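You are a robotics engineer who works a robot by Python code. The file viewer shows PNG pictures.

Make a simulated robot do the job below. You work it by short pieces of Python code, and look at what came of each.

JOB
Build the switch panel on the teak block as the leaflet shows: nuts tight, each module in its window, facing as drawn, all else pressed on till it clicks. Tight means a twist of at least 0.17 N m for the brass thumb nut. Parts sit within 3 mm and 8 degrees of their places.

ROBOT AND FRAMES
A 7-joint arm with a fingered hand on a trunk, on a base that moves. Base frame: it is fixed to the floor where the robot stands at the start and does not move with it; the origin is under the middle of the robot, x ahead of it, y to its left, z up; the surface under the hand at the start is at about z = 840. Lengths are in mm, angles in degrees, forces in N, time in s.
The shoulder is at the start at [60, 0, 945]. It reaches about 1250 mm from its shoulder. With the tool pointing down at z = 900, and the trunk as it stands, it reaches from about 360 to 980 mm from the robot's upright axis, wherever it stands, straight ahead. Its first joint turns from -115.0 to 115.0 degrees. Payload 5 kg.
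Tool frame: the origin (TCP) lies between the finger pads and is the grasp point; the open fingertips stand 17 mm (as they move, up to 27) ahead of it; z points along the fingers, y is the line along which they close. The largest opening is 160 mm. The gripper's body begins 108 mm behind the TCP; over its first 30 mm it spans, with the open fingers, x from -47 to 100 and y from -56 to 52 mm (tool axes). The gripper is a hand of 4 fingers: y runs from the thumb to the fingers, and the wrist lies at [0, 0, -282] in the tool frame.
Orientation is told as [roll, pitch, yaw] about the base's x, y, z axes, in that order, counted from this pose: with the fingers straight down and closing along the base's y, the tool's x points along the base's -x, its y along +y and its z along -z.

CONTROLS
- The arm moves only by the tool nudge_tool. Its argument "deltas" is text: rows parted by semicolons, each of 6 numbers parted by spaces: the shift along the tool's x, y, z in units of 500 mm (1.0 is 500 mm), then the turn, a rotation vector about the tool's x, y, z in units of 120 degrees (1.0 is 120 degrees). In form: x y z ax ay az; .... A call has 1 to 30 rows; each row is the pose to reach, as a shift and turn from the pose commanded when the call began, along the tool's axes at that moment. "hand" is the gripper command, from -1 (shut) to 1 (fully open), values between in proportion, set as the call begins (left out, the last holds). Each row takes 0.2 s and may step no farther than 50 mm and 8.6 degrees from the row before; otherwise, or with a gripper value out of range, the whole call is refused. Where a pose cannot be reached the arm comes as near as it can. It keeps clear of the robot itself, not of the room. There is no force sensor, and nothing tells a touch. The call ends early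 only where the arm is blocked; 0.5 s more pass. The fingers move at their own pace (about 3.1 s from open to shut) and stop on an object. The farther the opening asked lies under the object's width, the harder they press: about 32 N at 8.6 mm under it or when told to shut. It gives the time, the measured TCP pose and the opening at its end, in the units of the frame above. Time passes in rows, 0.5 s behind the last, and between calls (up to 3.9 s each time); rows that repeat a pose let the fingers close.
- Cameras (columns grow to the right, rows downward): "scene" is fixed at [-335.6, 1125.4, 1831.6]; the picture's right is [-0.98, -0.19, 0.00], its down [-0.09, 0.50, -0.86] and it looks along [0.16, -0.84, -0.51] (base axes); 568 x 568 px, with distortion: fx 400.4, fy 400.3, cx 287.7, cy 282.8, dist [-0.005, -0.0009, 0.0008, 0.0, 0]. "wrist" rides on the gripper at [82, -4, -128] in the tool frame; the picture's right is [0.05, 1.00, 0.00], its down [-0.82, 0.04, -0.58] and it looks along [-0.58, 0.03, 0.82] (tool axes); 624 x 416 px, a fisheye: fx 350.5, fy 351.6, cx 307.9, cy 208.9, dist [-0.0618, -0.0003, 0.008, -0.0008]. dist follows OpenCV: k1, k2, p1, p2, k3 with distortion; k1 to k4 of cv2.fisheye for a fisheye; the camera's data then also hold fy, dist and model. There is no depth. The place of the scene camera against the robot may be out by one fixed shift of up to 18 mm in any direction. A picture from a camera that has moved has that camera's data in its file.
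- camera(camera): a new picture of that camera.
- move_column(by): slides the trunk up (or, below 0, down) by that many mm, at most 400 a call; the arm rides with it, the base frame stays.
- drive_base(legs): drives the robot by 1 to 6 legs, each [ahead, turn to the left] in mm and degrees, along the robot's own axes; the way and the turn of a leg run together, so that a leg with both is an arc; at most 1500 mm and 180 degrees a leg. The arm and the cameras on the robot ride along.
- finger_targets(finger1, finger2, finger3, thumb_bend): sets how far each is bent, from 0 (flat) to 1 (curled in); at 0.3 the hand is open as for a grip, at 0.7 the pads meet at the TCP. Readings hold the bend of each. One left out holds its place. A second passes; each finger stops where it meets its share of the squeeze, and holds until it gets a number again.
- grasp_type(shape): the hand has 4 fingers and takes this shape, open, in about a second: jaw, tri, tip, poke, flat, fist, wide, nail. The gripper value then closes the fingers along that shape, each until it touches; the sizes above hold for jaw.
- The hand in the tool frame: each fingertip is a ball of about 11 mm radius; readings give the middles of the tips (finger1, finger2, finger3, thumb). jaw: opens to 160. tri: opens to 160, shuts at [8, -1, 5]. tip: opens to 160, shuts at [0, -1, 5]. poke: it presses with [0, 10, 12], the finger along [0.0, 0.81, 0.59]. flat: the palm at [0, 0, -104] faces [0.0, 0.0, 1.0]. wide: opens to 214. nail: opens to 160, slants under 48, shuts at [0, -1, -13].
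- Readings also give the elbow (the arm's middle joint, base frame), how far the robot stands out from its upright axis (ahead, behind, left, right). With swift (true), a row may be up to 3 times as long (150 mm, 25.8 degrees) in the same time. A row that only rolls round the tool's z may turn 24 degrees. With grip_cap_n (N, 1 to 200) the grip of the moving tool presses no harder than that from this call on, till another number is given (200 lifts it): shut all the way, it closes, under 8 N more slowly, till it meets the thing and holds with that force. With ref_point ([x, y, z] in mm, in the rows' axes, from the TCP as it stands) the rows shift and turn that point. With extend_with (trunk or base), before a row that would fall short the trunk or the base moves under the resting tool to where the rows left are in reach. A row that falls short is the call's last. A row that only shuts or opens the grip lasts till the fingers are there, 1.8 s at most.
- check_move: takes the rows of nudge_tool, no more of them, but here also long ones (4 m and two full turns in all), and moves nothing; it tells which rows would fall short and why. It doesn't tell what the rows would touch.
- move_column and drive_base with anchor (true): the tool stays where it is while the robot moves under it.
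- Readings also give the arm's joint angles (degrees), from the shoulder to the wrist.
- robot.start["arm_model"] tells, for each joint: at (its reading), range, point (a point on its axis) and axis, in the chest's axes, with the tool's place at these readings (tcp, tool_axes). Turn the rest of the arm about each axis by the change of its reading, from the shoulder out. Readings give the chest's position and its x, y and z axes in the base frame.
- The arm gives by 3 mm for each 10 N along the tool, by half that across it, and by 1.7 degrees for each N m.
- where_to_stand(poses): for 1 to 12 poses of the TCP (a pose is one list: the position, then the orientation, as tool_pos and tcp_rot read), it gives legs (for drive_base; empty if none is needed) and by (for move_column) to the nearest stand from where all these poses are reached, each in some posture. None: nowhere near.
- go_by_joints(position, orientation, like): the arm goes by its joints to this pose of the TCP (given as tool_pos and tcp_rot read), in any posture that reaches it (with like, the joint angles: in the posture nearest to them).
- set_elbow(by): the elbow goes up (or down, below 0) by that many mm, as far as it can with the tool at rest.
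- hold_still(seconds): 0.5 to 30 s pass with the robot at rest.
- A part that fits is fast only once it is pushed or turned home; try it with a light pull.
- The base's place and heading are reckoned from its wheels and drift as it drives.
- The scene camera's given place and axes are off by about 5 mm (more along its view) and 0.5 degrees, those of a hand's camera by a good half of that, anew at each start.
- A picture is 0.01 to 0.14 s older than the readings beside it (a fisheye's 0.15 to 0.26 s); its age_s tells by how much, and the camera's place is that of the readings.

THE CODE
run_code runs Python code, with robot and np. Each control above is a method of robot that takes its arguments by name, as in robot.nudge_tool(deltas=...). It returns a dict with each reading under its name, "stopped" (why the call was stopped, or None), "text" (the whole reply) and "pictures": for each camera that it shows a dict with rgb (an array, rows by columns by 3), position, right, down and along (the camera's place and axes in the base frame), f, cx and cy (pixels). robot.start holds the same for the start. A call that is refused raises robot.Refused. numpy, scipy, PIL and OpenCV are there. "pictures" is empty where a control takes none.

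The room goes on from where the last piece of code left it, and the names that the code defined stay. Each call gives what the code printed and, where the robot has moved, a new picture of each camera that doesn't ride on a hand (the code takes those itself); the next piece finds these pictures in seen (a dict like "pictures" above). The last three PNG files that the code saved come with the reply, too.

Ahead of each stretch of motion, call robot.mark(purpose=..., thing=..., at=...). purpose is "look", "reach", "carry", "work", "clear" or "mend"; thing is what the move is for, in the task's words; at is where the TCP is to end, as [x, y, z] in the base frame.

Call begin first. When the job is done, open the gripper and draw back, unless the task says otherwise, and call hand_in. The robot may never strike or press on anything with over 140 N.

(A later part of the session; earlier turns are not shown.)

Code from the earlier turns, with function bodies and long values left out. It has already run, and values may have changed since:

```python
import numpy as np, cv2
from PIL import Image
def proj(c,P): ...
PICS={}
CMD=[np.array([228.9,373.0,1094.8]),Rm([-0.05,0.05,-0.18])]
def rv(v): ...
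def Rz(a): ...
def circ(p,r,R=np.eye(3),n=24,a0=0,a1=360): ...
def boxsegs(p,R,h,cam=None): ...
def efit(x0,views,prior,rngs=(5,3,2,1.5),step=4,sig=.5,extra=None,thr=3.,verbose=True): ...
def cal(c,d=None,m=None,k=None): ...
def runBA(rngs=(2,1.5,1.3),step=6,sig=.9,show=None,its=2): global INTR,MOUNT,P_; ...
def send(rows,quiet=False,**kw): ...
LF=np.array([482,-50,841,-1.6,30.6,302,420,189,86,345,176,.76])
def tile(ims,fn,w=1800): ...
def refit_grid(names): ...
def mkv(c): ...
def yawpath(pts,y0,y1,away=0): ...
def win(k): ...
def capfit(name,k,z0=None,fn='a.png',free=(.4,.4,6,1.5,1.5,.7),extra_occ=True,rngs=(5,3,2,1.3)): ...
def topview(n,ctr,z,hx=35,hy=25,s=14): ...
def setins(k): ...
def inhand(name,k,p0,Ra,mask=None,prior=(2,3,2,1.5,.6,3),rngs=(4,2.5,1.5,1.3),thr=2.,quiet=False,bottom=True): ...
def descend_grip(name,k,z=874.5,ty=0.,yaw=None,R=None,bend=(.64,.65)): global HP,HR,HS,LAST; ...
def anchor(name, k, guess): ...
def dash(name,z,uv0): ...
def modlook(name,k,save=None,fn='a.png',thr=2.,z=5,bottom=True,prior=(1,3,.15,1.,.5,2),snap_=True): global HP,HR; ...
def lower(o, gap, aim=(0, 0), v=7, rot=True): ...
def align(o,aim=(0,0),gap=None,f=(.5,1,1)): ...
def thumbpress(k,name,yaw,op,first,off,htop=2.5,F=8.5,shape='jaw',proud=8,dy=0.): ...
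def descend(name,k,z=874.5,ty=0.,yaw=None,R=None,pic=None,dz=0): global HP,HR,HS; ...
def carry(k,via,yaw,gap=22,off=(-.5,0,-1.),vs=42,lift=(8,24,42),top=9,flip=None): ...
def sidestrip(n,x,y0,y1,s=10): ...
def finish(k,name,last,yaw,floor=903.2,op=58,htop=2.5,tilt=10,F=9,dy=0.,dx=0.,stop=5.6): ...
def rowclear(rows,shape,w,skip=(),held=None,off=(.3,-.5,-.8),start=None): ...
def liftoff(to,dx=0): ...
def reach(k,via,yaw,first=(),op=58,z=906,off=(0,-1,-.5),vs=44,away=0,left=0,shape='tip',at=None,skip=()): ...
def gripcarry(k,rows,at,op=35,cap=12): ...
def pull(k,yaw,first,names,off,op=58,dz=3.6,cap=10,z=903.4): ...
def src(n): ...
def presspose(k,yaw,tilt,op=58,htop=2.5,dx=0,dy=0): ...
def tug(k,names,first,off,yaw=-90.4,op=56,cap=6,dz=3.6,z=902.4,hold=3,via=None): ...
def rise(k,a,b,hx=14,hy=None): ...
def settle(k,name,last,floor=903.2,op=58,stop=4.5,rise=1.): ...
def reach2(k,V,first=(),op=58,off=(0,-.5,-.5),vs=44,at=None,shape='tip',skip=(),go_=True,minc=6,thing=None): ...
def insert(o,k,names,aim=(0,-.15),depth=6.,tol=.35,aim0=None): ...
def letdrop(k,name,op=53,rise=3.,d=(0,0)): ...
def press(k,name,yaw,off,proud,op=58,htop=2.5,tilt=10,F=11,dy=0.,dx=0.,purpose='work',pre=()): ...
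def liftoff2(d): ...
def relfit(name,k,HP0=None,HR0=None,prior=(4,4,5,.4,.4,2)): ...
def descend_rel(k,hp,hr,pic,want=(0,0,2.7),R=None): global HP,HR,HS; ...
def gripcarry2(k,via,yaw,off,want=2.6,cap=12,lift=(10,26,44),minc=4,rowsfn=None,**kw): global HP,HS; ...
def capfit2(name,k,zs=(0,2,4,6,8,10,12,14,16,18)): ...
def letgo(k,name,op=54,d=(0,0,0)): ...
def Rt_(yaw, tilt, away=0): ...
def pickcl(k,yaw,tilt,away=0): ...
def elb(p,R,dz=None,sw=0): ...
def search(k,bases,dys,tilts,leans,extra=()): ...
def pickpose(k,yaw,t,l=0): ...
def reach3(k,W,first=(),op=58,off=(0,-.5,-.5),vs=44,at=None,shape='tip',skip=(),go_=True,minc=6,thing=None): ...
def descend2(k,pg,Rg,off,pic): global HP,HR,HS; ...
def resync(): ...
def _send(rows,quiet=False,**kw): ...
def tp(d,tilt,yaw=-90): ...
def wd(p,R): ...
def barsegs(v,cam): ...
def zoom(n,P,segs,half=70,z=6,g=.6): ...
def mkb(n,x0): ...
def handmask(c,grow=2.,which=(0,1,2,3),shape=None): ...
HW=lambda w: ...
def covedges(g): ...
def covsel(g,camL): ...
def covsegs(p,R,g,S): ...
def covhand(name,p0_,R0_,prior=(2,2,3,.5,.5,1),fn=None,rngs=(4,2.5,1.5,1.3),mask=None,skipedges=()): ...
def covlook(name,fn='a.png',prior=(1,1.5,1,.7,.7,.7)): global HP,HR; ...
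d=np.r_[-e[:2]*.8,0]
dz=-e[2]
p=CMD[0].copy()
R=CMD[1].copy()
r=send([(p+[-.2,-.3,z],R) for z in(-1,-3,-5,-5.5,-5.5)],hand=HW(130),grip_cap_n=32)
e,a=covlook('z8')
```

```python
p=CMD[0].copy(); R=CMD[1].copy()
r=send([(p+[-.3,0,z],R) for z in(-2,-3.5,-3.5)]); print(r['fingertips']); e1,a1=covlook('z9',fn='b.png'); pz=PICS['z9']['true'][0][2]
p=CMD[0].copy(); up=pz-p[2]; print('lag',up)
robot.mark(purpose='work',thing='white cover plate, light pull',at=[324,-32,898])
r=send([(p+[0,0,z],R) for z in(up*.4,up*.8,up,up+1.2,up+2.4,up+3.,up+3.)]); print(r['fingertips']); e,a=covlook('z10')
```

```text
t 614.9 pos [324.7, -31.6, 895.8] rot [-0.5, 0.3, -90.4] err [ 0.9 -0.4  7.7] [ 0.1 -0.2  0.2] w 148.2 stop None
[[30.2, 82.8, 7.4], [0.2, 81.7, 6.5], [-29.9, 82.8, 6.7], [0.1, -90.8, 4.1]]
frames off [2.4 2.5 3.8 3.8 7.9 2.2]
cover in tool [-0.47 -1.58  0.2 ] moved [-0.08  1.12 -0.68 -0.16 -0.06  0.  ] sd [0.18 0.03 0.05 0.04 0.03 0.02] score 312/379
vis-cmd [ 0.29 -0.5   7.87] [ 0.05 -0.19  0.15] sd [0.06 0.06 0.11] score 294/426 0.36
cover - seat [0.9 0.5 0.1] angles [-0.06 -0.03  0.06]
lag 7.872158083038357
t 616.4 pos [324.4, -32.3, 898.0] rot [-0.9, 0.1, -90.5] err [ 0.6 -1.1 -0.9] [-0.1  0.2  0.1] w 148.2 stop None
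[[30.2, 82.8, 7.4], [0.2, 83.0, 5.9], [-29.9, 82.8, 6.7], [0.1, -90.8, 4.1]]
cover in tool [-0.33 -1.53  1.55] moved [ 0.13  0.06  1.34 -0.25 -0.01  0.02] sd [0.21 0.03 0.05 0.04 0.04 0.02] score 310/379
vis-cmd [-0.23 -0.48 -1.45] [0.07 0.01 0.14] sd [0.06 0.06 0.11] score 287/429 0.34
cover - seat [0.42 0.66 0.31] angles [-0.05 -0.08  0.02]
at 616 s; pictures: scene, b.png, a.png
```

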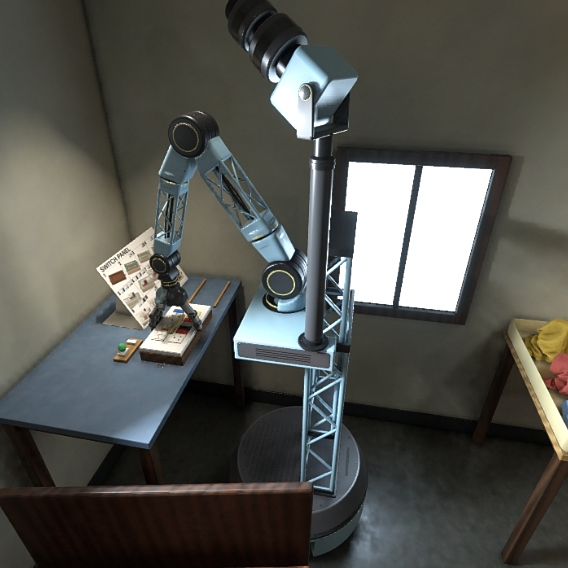

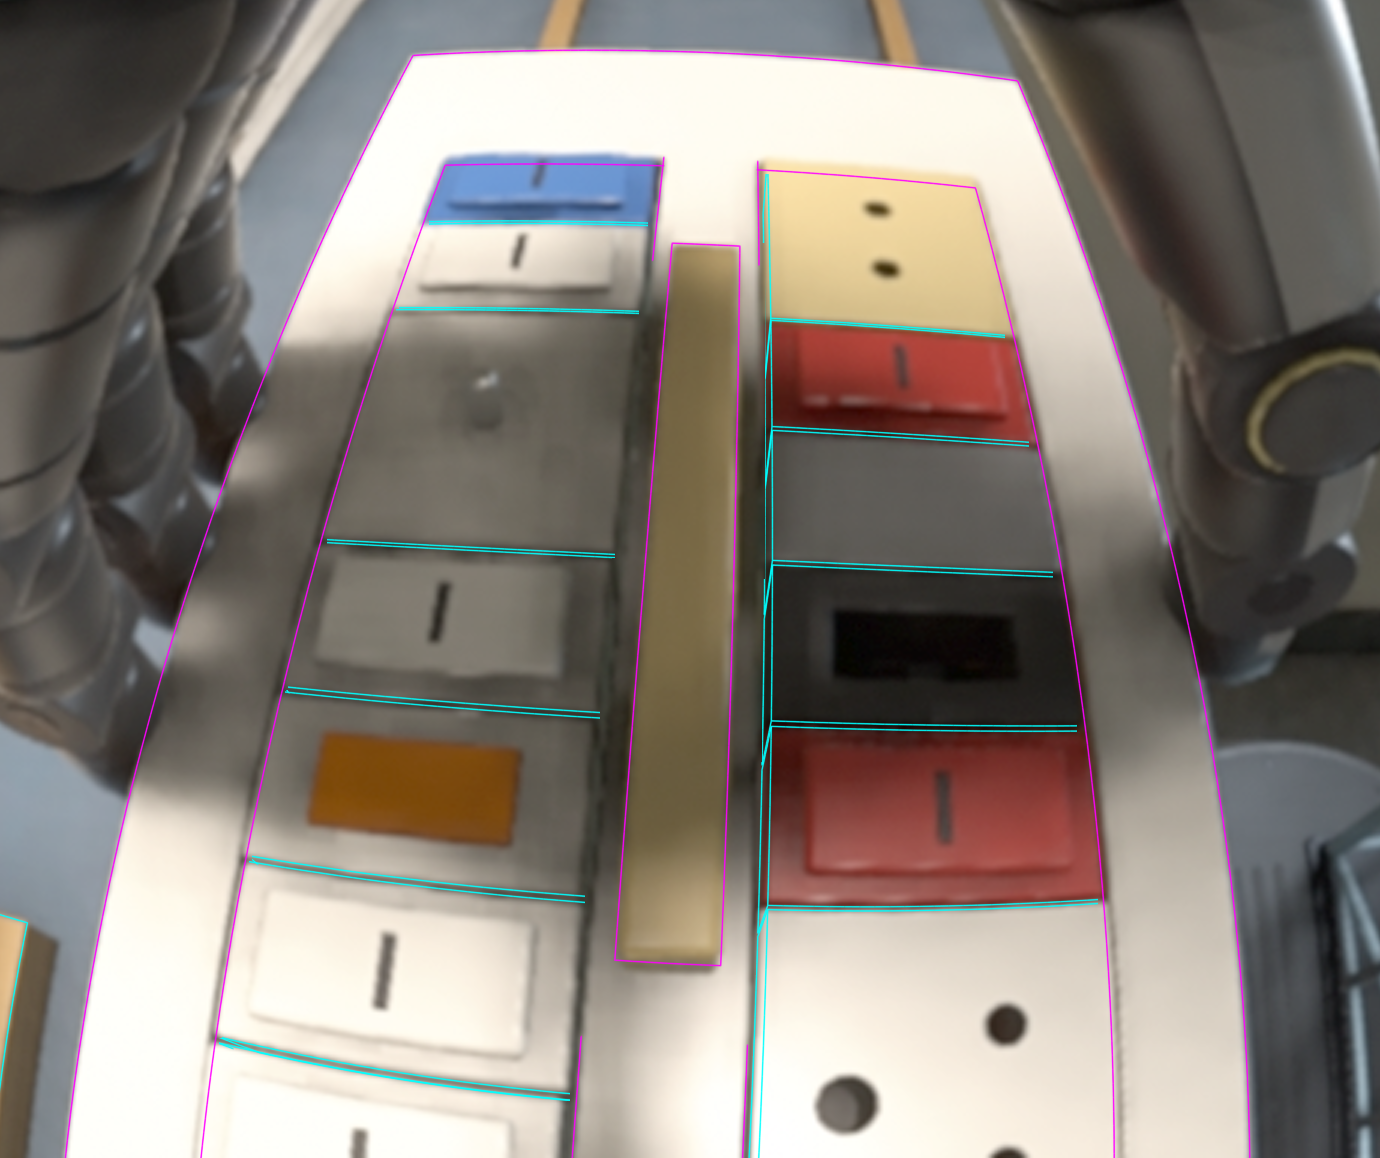

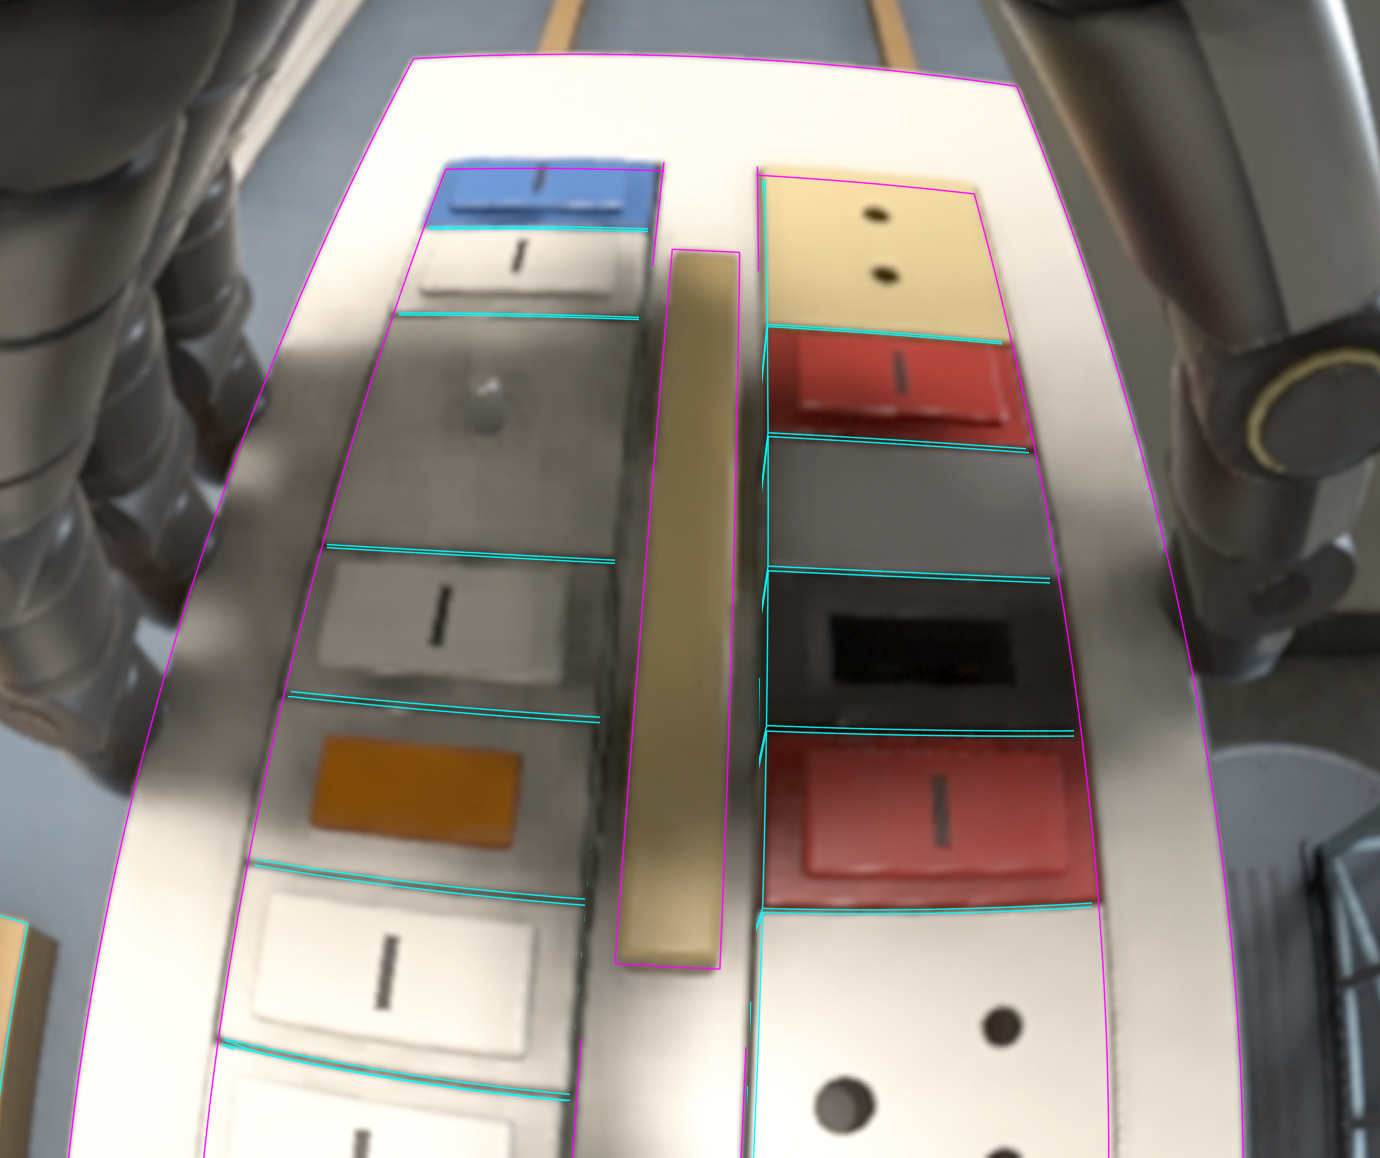

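```python
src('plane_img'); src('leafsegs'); print(LF)
for n,fn in (('L1','a.png'),('L2','b.png')):
    im=PICS[n]['rgb'][::-1,::-1]; im=(255*(im/255.)**.8).astype(np.uint8)
    Image.fromarray(cv2.resize(im,None,fx=2.5,fy=2.5,interpolation=cv2.INTER_CUBIC)).save(fn)
```

```text
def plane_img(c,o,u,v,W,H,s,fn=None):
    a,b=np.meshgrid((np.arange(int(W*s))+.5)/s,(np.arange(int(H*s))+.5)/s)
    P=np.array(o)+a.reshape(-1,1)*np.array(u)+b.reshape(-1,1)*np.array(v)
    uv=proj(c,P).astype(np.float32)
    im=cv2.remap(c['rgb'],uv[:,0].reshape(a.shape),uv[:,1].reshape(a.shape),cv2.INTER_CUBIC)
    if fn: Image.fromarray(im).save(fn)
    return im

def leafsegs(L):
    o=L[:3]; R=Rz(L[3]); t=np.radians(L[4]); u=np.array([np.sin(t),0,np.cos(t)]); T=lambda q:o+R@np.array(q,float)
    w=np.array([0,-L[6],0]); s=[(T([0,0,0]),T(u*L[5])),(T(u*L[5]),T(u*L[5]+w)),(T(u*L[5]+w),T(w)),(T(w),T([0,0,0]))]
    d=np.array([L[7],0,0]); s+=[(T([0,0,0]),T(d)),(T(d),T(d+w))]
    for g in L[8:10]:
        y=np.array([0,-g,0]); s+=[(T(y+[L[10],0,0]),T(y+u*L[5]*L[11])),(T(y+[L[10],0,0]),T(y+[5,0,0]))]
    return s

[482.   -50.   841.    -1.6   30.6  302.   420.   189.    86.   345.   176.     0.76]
at 616 s; pictures: a.png, b.png
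```

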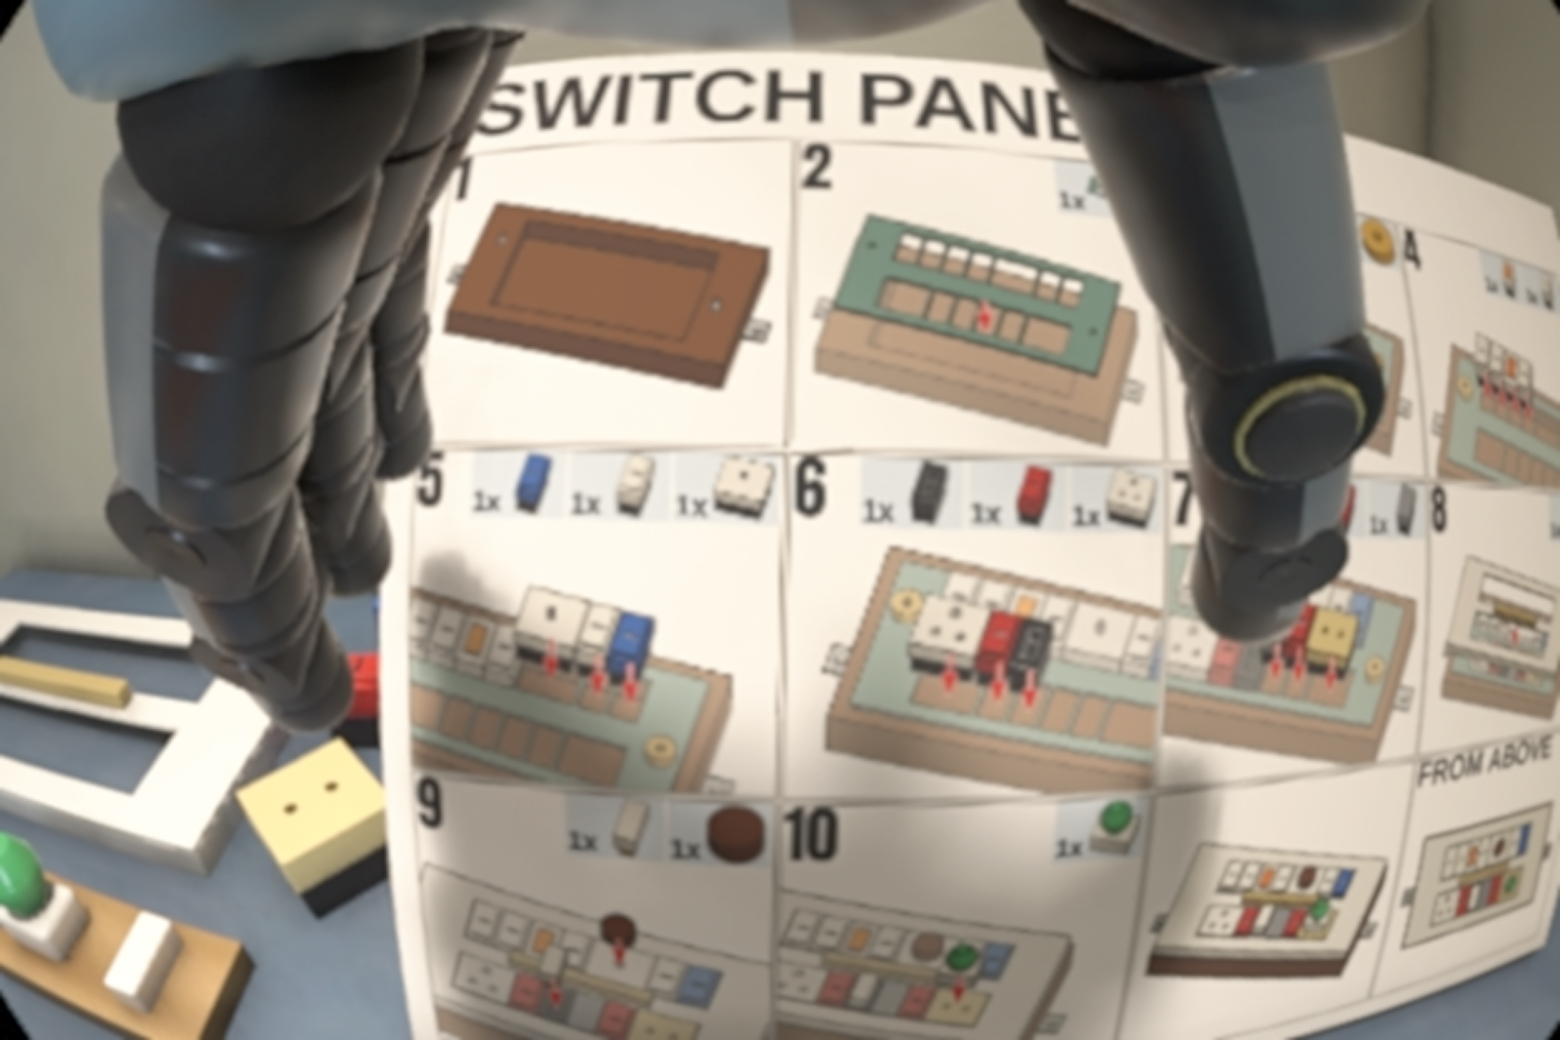

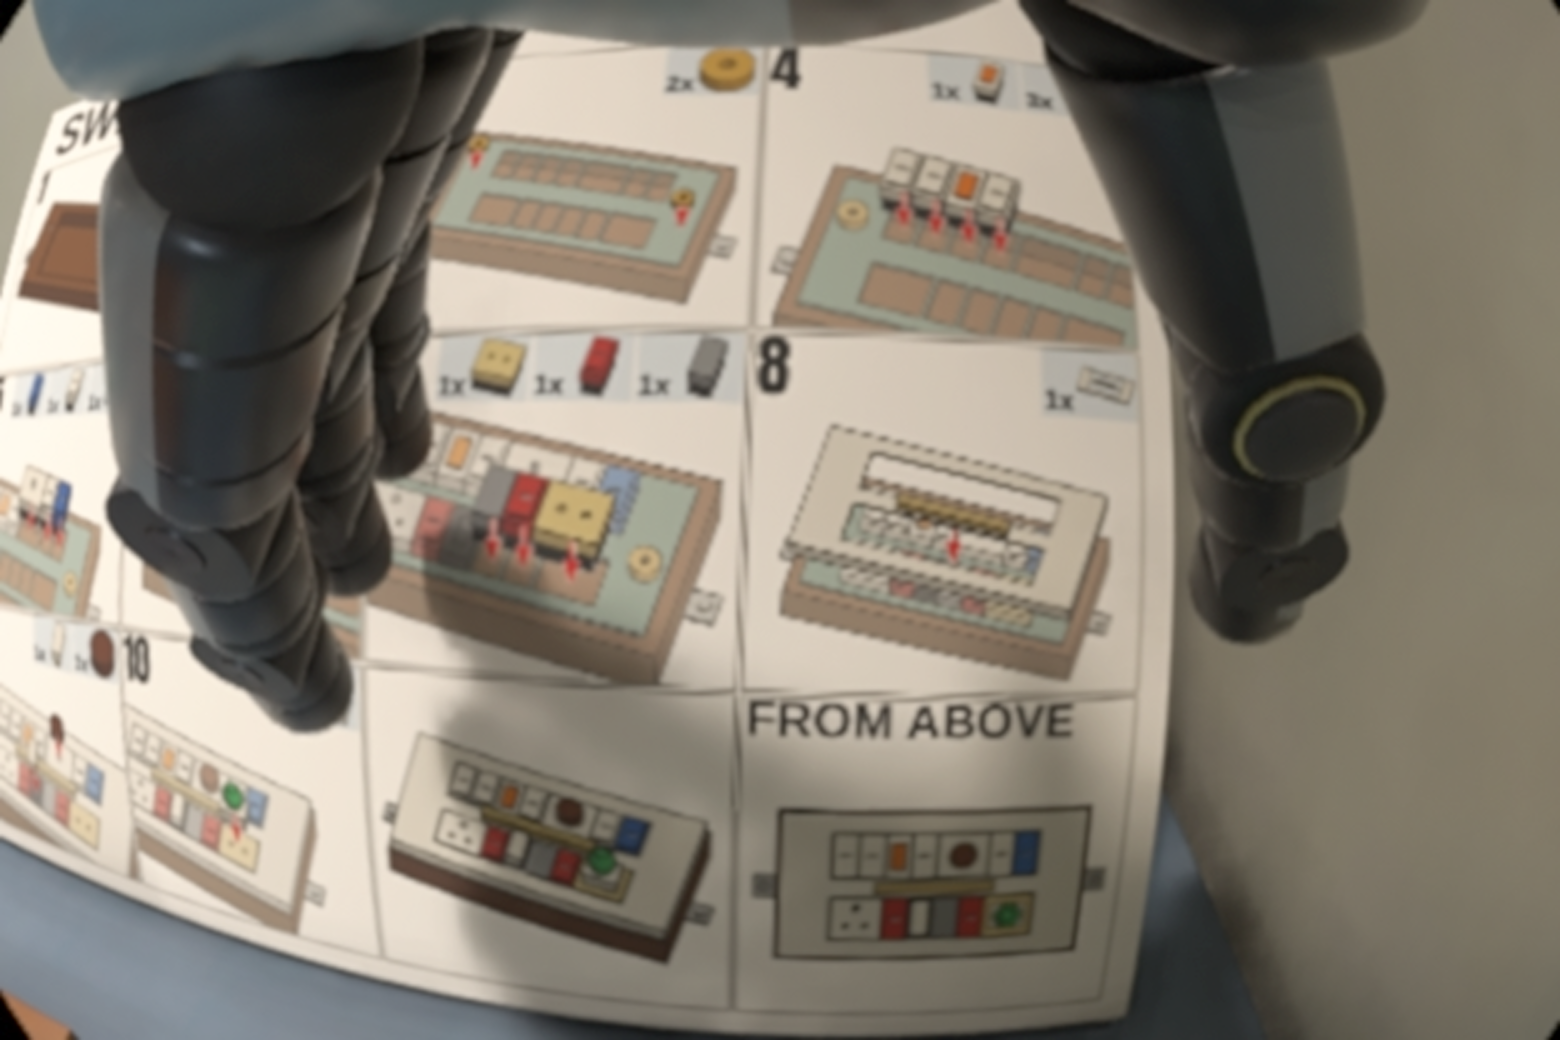

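```python
def rawcrop(n,box,z=8,g=.7):
    im=PICS[n]['rgb'][::-1,::-1]; x0,y0,x1,y1=[int(v) for v in box]
    im=(255*(im[y0:y1,x0:x1]/255.)**g).astype(np.uint8); return cv2.resize(im,None,fx=z,fy=z,interpolation=cv2.INTER_CUBIC)
Image.fromarray(rawcrop('L1',(160,310,470,416),5)).save('a.png')
Image.fromarray(rawcrop('L2',(145,280,460,400),5)).save('b.png')
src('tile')
ims=[zoom(n,(472,88,860),[],half=110,z=4,g=.8) for n in ['v1','v2','d1','d2','z1','i3']]
print([i.shape for i in ims])
tile(ims,3,'c.png') if False else None
h=min(i.shape[0] for i in ims); w=min(i.shape[1] for i in ims)
Image.fromarray(np.vstack([np.hstack([i[:h,:w] for i in ims[:3]]),np.hstack([i[:h,:w] for i in ims[3:]])])).save('c.png')
```

```text
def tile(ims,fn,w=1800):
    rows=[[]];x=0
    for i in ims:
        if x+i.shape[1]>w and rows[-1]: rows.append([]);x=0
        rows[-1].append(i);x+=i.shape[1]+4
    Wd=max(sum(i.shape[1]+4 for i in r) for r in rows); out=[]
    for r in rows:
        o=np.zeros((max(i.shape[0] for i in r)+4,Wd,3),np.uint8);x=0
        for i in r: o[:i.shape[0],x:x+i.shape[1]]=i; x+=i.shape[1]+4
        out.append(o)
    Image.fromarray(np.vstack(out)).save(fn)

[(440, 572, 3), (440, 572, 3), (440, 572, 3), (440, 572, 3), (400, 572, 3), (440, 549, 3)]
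at 616 s; pictures: a.png, b.png, c.png
```

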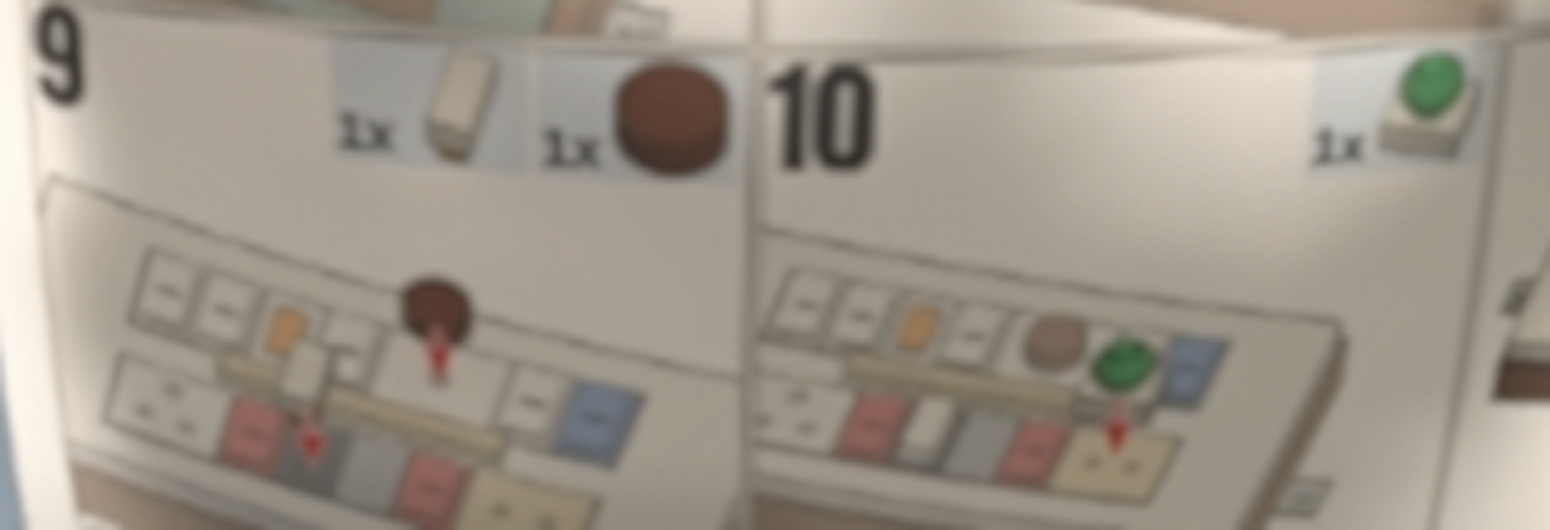

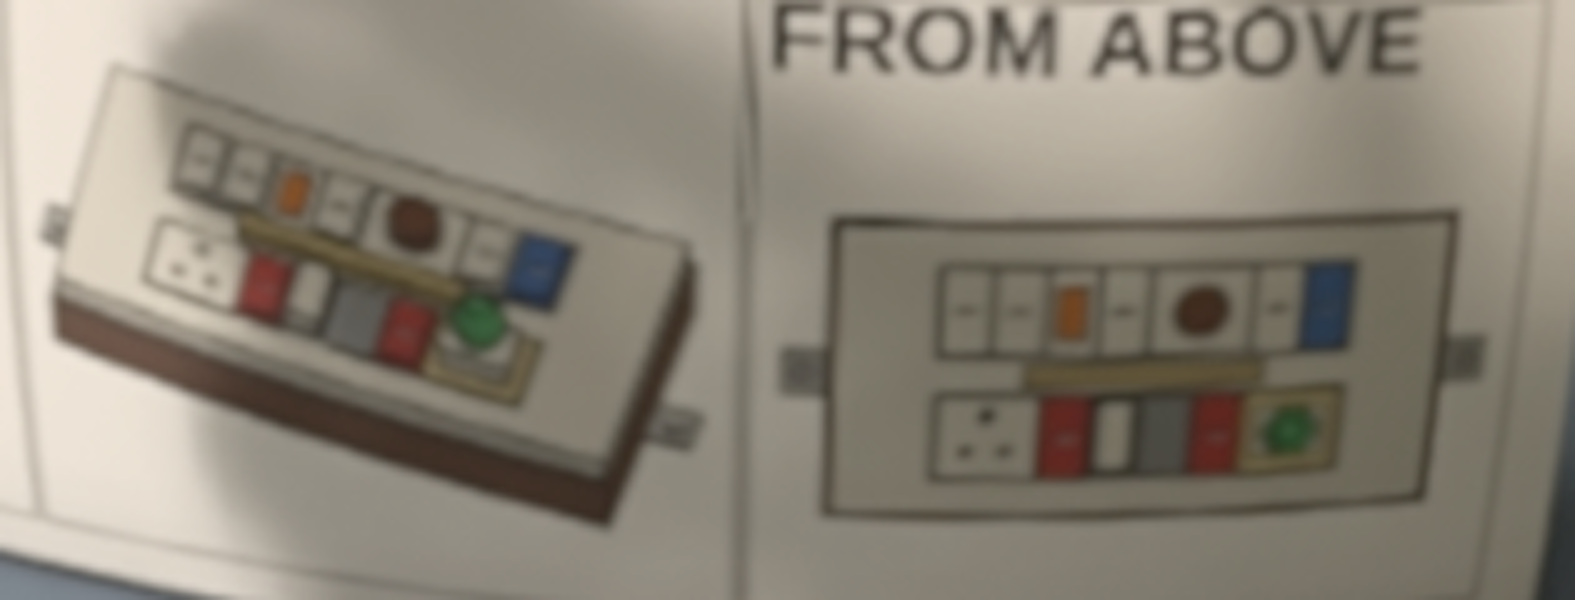

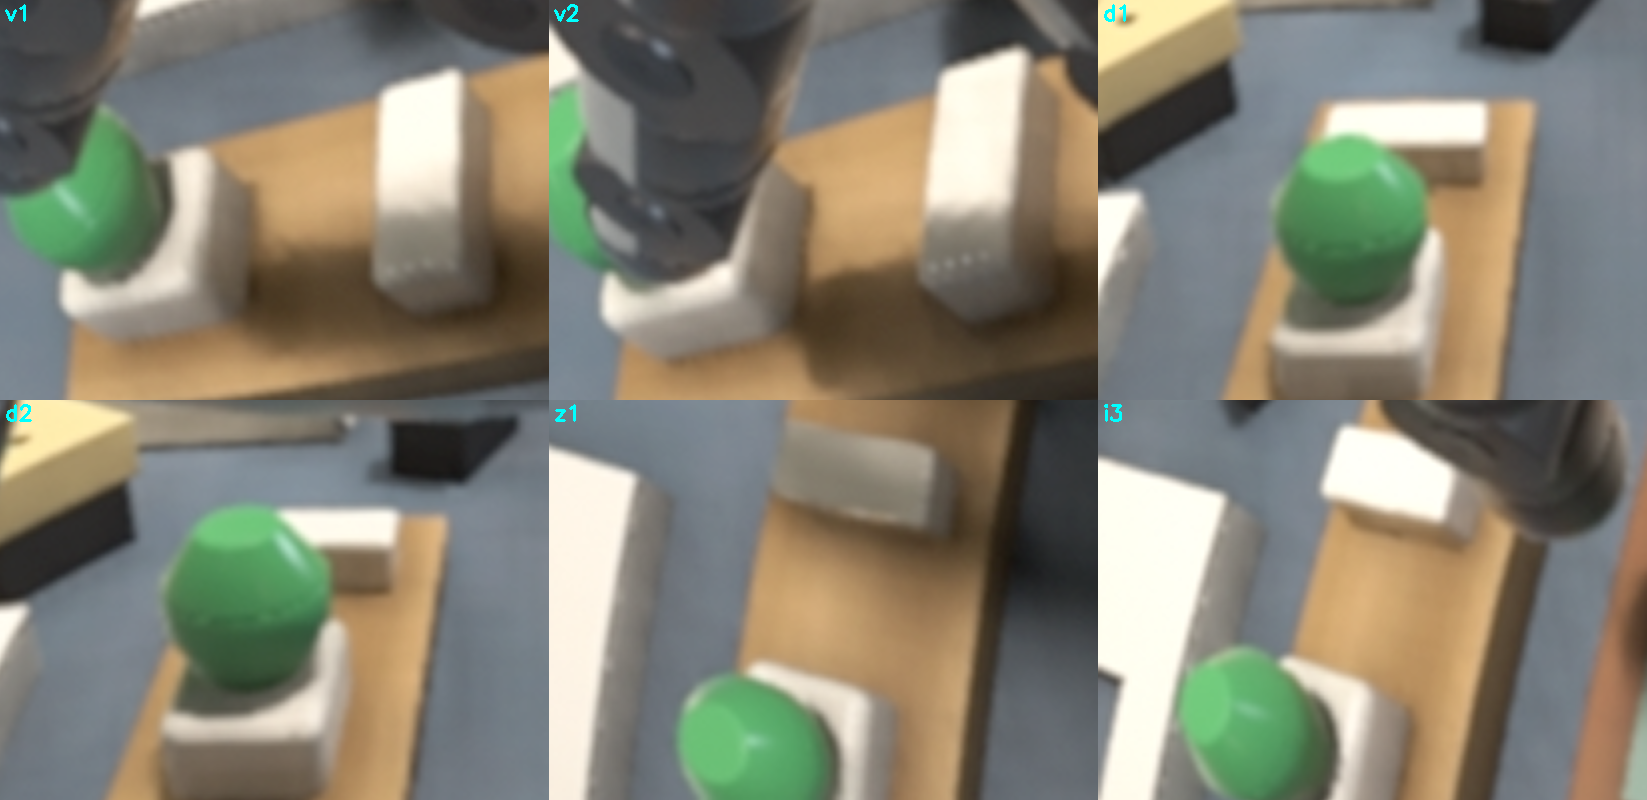

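```python
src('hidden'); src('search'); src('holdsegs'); print(P_['hold'])
cand=[]
for n,c in PICS.items():
    if n.startswith('sc') or 'd' not in c: continue
    cc=cal(c); 
    uv=proj(cc,np.array([[470,59,860],[472,118,860.]])); d=np.linalg.norm(cc['position']-[470,59,860]); d2=np.linalg.norm(cc['position']-[472,118,860])
    al=(np.array([470,59,860])-cc['position'])@cc['along']
    if al>0 and 15<uv[0,0]<609 and 15<uv[0,1]<390 and d<300: cand.append((round(d),n,np.round(cc['position']),np.round(uv[0])))
for c in sorted(cand,key=lambda t:t[0])[:45]: print(c)
```

```text
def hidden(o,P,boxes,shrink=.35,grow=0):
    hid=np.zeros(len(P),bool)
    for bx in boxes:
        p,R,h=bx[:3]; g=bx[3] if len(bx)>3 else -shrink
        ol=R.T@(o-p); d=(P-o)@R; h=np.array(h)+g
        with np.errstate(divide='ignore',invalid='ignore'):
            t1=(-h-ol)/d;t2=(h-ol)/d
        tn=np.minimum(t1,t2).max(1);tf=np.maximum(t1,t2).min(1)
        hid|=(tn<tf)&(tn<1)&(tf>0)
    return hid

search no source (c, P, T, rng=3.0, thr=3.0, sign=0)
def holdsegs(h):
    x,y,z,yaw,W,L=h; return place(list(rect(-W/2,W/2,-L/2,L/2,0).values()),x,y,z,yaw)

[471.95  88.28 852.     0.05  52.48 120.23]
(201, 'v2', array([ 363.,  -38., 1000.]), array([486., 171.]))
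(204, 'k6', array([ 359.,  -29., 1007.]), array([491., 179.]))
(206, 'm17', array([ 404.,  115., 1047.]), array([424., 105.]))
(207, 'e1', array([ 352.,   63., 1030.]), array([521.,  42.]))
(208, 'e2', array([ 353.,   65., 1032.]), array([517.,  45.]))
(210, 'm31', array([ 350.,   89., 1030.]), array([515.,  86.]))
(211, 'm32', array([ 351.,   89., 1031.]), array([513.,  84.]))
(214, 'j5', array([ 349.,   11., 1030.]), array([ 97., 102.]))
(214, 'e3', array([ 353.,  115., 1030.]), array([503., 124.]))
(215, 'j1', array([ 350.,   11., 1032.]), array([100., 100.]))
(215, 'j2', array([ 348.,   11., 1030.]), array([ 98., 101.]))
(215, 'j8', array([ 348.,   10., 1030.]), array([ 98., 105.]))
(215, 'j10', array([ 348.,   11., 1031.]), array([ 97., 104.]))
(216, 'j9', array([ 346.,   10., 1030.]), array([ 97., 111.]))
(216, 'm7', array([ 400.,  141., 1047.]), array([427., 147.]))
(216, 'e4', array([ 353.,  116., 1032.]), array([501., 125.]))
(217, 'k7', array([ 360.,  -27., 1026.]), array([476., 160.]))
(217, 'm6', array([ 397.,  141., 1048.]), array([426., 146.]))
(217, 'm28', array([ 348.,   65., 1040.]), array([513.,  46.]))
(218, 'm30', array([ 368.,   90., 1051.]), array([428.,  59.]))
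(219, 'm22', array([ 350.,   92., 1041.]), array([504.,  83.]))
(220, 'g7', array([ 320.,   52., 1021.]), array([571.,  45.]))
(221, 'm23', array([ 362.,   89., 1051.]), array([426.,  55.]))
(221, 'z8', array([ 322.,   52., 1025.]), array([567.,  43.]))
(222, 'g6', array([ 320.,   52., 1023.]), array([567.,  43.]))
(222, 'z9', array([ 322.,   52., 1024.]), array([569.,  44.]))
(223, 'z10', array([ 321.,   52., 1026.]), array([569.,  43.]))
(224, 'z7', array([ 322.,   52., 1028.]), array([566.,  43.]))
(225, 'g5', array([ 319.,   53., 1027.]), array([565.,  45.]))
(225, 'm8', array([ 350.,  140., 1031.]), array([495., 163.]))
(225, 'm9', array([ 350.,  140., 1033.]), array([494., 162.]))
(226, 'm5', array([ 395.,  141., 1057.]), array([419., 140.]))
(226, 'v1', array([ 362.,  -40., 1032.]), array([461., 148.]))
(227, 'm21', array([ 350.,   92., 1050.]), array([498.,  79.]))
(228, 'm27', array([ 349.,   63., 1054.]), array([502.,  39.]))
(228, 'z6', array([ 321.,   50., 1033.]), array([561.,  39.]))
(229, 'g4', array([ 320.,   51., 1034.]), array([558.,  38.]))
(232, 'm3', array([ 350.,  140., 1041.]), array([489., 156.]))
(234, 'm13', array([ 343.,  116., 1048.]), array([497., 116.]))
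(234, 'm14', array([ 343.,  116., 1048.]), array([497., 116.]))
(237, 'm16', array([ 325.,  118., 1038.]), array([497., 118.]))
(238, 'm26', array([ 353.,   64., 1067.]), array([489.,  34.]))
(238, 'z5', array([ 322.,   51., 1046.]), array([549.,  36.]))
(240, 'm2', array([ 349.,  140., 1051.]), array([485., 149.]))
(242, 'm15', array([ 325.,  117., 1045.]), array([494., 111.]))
at 616 s; pictures: none, as the robot has not moved
```

```python
def fusesegs(c,x):  # x: cx,cy,yaw,L,W,top
    p=np.array([x[0],x[1],(852+x[5])/2]); return boxsegs(p,Rz(x[2]),[x[3]/2,x[4]/2,(x[5]-852)/2],c['position'])
def conesegs(c,p,z0,r0,z1,r1):
    # silhouette lines of a frustum with a vertical axis
    out=[]; cam=c['position']-np.r_[p[:2],0]; k=(r1-r0)/(z1-z0); rc=r0+k*(cam[2]-z0); d=np.hypot(cam[0],cam[1])
    if abs(rc)<d:
        a=np.arctan2(cam[1],cam[0]); b=np.arccos(rc/d)
        for sg in(-1,1):
            u=np.array([np.cos(a+sg*b),np.sin(a+sg*b),0]); out.append((np.r_[p[:2],z0]+r0*u,np.r_[p[:2],z1]+r1*u))
    return out
def lampsegs(c,x): # cx,cy,yaw,Lx,Ly,basetop, r0,zm,rm,zt,rt
    p=np.array([x[0],x[1],(852+x[5])/2]); s=boxsegs(p,Rz(x[2]),[x[3]/2,x[4]/2,(x[5]-852)/2],c['position'])
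    s+=conesegs(c,p,x[5],x[6],x[7],x[8])+conesegs(c,p,x[7],x[8],x[9],x[10])+circ([x[0],x[1],x[9]],x[10],n=12)
    return s
VS=['v1','v2','d1','d2','z1','i3','k6','j5','m17','e1','e3','m8','m6','z10']
xf_=np.array([470,59,0,35,15,866.]); xl_=np.array([472.3,118.7,0,30,33,868,8,884,14,899,7])
ims=[zoom(n,(472,88,860),fusesegs(cal(PICS[n]),xf_)+lampsegs(cal(PICS[n]),xl_),half=110,z=3,g=.8) for n in VS]
tile(ims,'a.png')
```

```text
at 616 s; pictures: a.png
```

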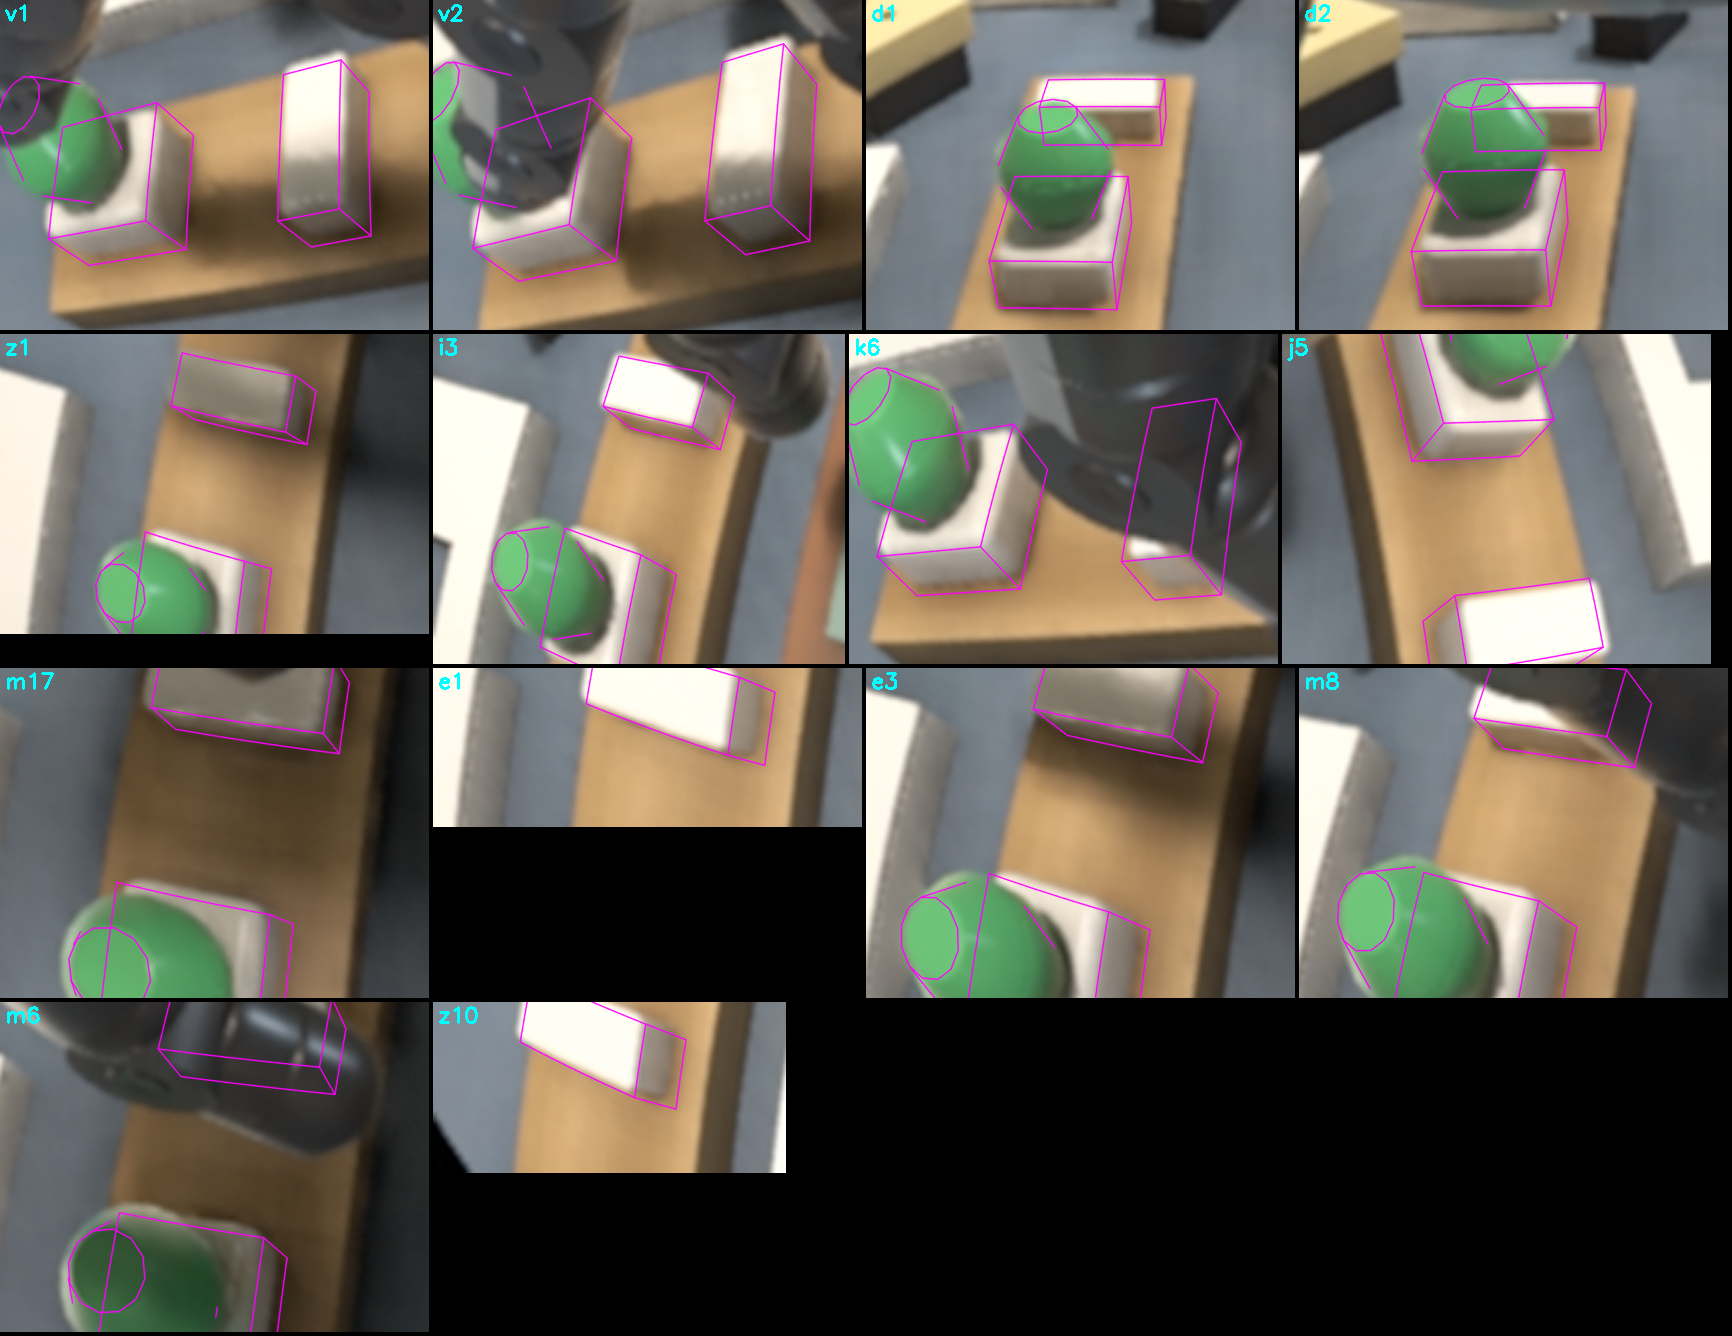

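```python
def fusesegs(c,x):  # cx,cy,yaw,L,W,top,bottom
    p=np.array([x[0],x[1],(x[6]+x[5])/2]); return boxsegs(p,Rz(x[2]),[x[3]/2,x[4]/2,(x[5]-x[6])/2],c['position'])
def lampsegs(c,x): # cx,cy,yaw,Lx,Ly,basetop, r0,zm,rm,zt,rt,bottom
    p=np.array([x[0],x[1],(x[11]+x[5])/2]); s=boxsegs(p,Rz(x[2]),[x[3]/2,x[4]/2,(x[5]-x[11])/2],c['position'])
    s+=circ([x[0],x[1],x[9]],x[10],n=12)
    return s
for n in VS:
    if 'mask' not in PICS[n]: print('nomask',n)
bulb=lambda x:[(np.array([x[0],x[1],884.]),np.eye(3),np.array([12,12,15.]))]
xl_=np.array([472.3,118.7,0,30,33,868,8,884,14,899,7,853])
V1=['v1','v2','d1','d2','z1','i3','j5','m17','e1','e3','z10']
CC={n:cal(PICS[n]) for n in VS}
xf_,sd=efit([471,59,0,35,15,866,853.],[lambda x,n=n:(CC[n],fusesegs(CC[n],x),bulb(xl_)) for n in V1],[3,3,3,4,4,4,3],rngs=(3,2,1.5,1.3),step=1.5); print(xf_,sd)
V2=['v1','d1','d2','z1','i3','k6','j5','m17','e3','m8']
xl_,sd=efit(xl_,[lambda x,n=n:(CC[n],lampsegs(CC[n],x)[:-12],bulb(x)) for n in V2]+[lambda x,n=n:(CC[n],lampsegs(CC[n],x)[-12:]) for n in ['d1','d2','z1','i3','m17','e3','m8','m6']],[3,3,3,4,4,4,1,1,1,3,3,3],rngs=(3,2,1.5,1.3),step=1.5); print(xl_,sd)
ims=[zoom(n,(472,88,860),fusesegs(CC[n],xf_)+lampsegs(CC[n],xl_),half=110,z=3,g=.8) for n in VS[:12]]
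tile(ims,'a.png')
```

```text
n,med|r| [(100, 0.34), (89, 0.19), (66, 0.46), (48, 0.38), (81, 0.44), (59, 0.21), (92, 0.23), (63, 0.37), (78, 0.16), (82, 0.31), (80, 0.28)]
[472.06  58.15   0.05  35.55  15.59 865.32 853.5 ] [0.04 0.02 0.1  0.07 0.04 0.05 0.09]
n,med|r| [(59, 0.47), (90, 0.42), (87, 0.39), (39, 0.2), (89, 0.18), (75, 0.4), (56, 0.33), (29, 0.37), (73, 0.21), (104, 0.26), (23, 0.11), (23, 0.4), (23, 0.37), (23, 0.13), (16, 0.21), (23, 0.12), (22, 0.1), (18, 0.31)]
[472.27 118.32  -0.23  27.5   35.29 866.91   8.   884.    14.   897.95   7.4  851.17] [0.04 0.02 0.11 0.08 0.06 0.06 1.   1.   1.   0.06 0.03 0.08]
at 616 s; pictures: a.png
```

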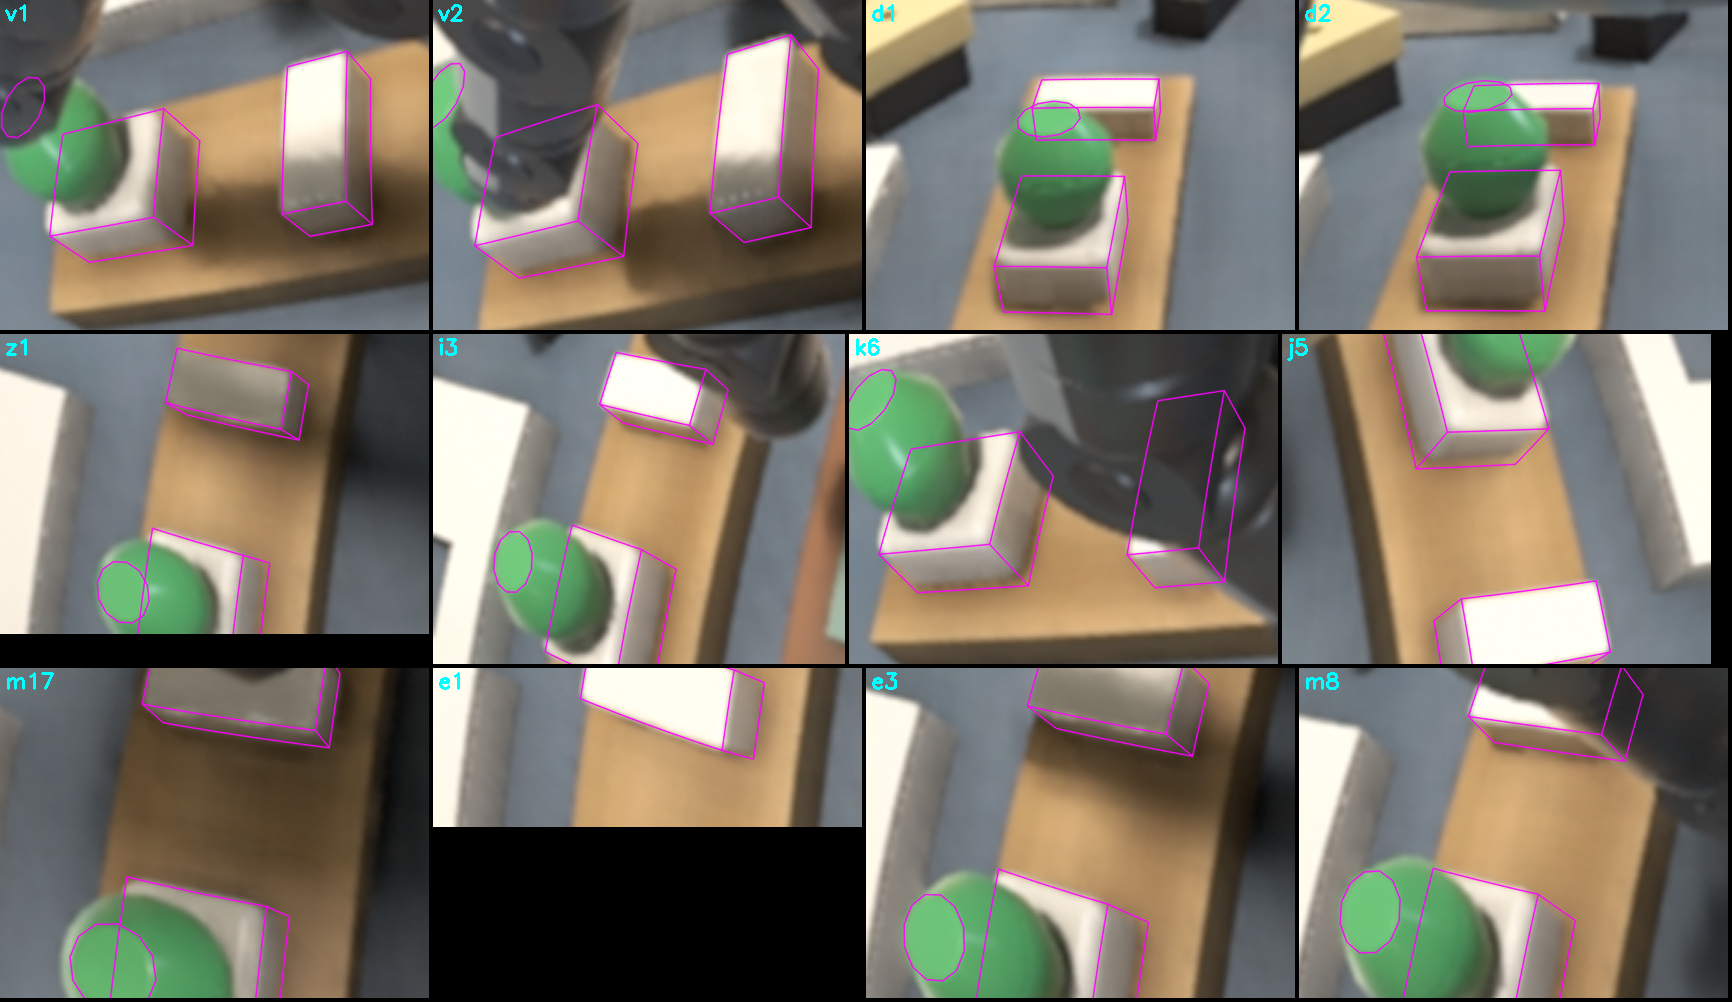

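```python
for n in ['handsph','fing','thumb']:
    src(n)
tile([rawcrop(n,(200,150,420,330),4,g=.55) for n in ['n7','n9','k12','k13','p3','p6']],'a.png')
```

```text
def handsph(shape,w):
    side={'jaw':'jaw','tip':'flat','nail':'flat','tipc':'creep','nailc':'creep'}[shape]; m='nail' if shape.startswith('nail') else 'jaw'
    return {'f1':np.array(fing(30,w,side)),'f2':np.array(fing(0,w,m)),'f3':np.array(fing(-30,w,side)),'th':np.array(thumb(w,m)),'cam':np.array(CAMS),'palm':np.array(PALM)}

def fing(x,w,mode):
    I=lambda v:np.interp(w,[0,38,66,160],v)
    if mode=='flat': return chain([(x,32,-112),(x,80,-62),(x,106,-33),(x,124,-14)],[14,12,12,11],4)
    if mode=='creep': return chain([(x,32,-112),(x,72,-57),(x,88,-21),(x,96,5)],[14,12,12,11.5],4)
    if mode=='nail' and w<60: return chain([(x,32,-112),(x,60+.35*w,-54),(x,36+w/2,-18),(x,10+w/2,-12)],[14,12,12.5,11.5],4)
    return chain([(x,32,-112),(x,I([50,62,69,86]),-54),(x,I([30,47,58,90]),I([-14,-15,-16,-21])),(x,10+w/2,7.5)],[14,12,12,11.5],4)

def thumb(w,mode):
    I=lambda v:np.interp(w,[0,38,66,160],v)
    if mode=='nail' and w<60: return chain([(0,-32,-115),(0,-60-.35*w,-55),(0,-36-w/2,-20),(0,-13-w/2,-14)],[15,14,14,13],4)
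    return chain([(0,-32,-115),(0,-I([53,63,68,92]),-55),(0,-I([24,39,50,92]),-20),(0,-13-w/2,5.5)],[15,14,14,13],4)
at 616 s; pictures: none, as the robot has not moved
```

```python
ims=[rawcrop(n,(200,150,420,330),3,g=.55) for n in ['n7','n9','k12','k13','p3','p6']]
print([i.shape for i in ims]); tile(ims,'b.png',w=2000)
```

```text
[(540, 660, 3), (540, 660, 3), (540, 660, 3), (540, 660, 3), (540, 660, 3), (540, 660, 3)]
at 616 s; pictures: b.png
```

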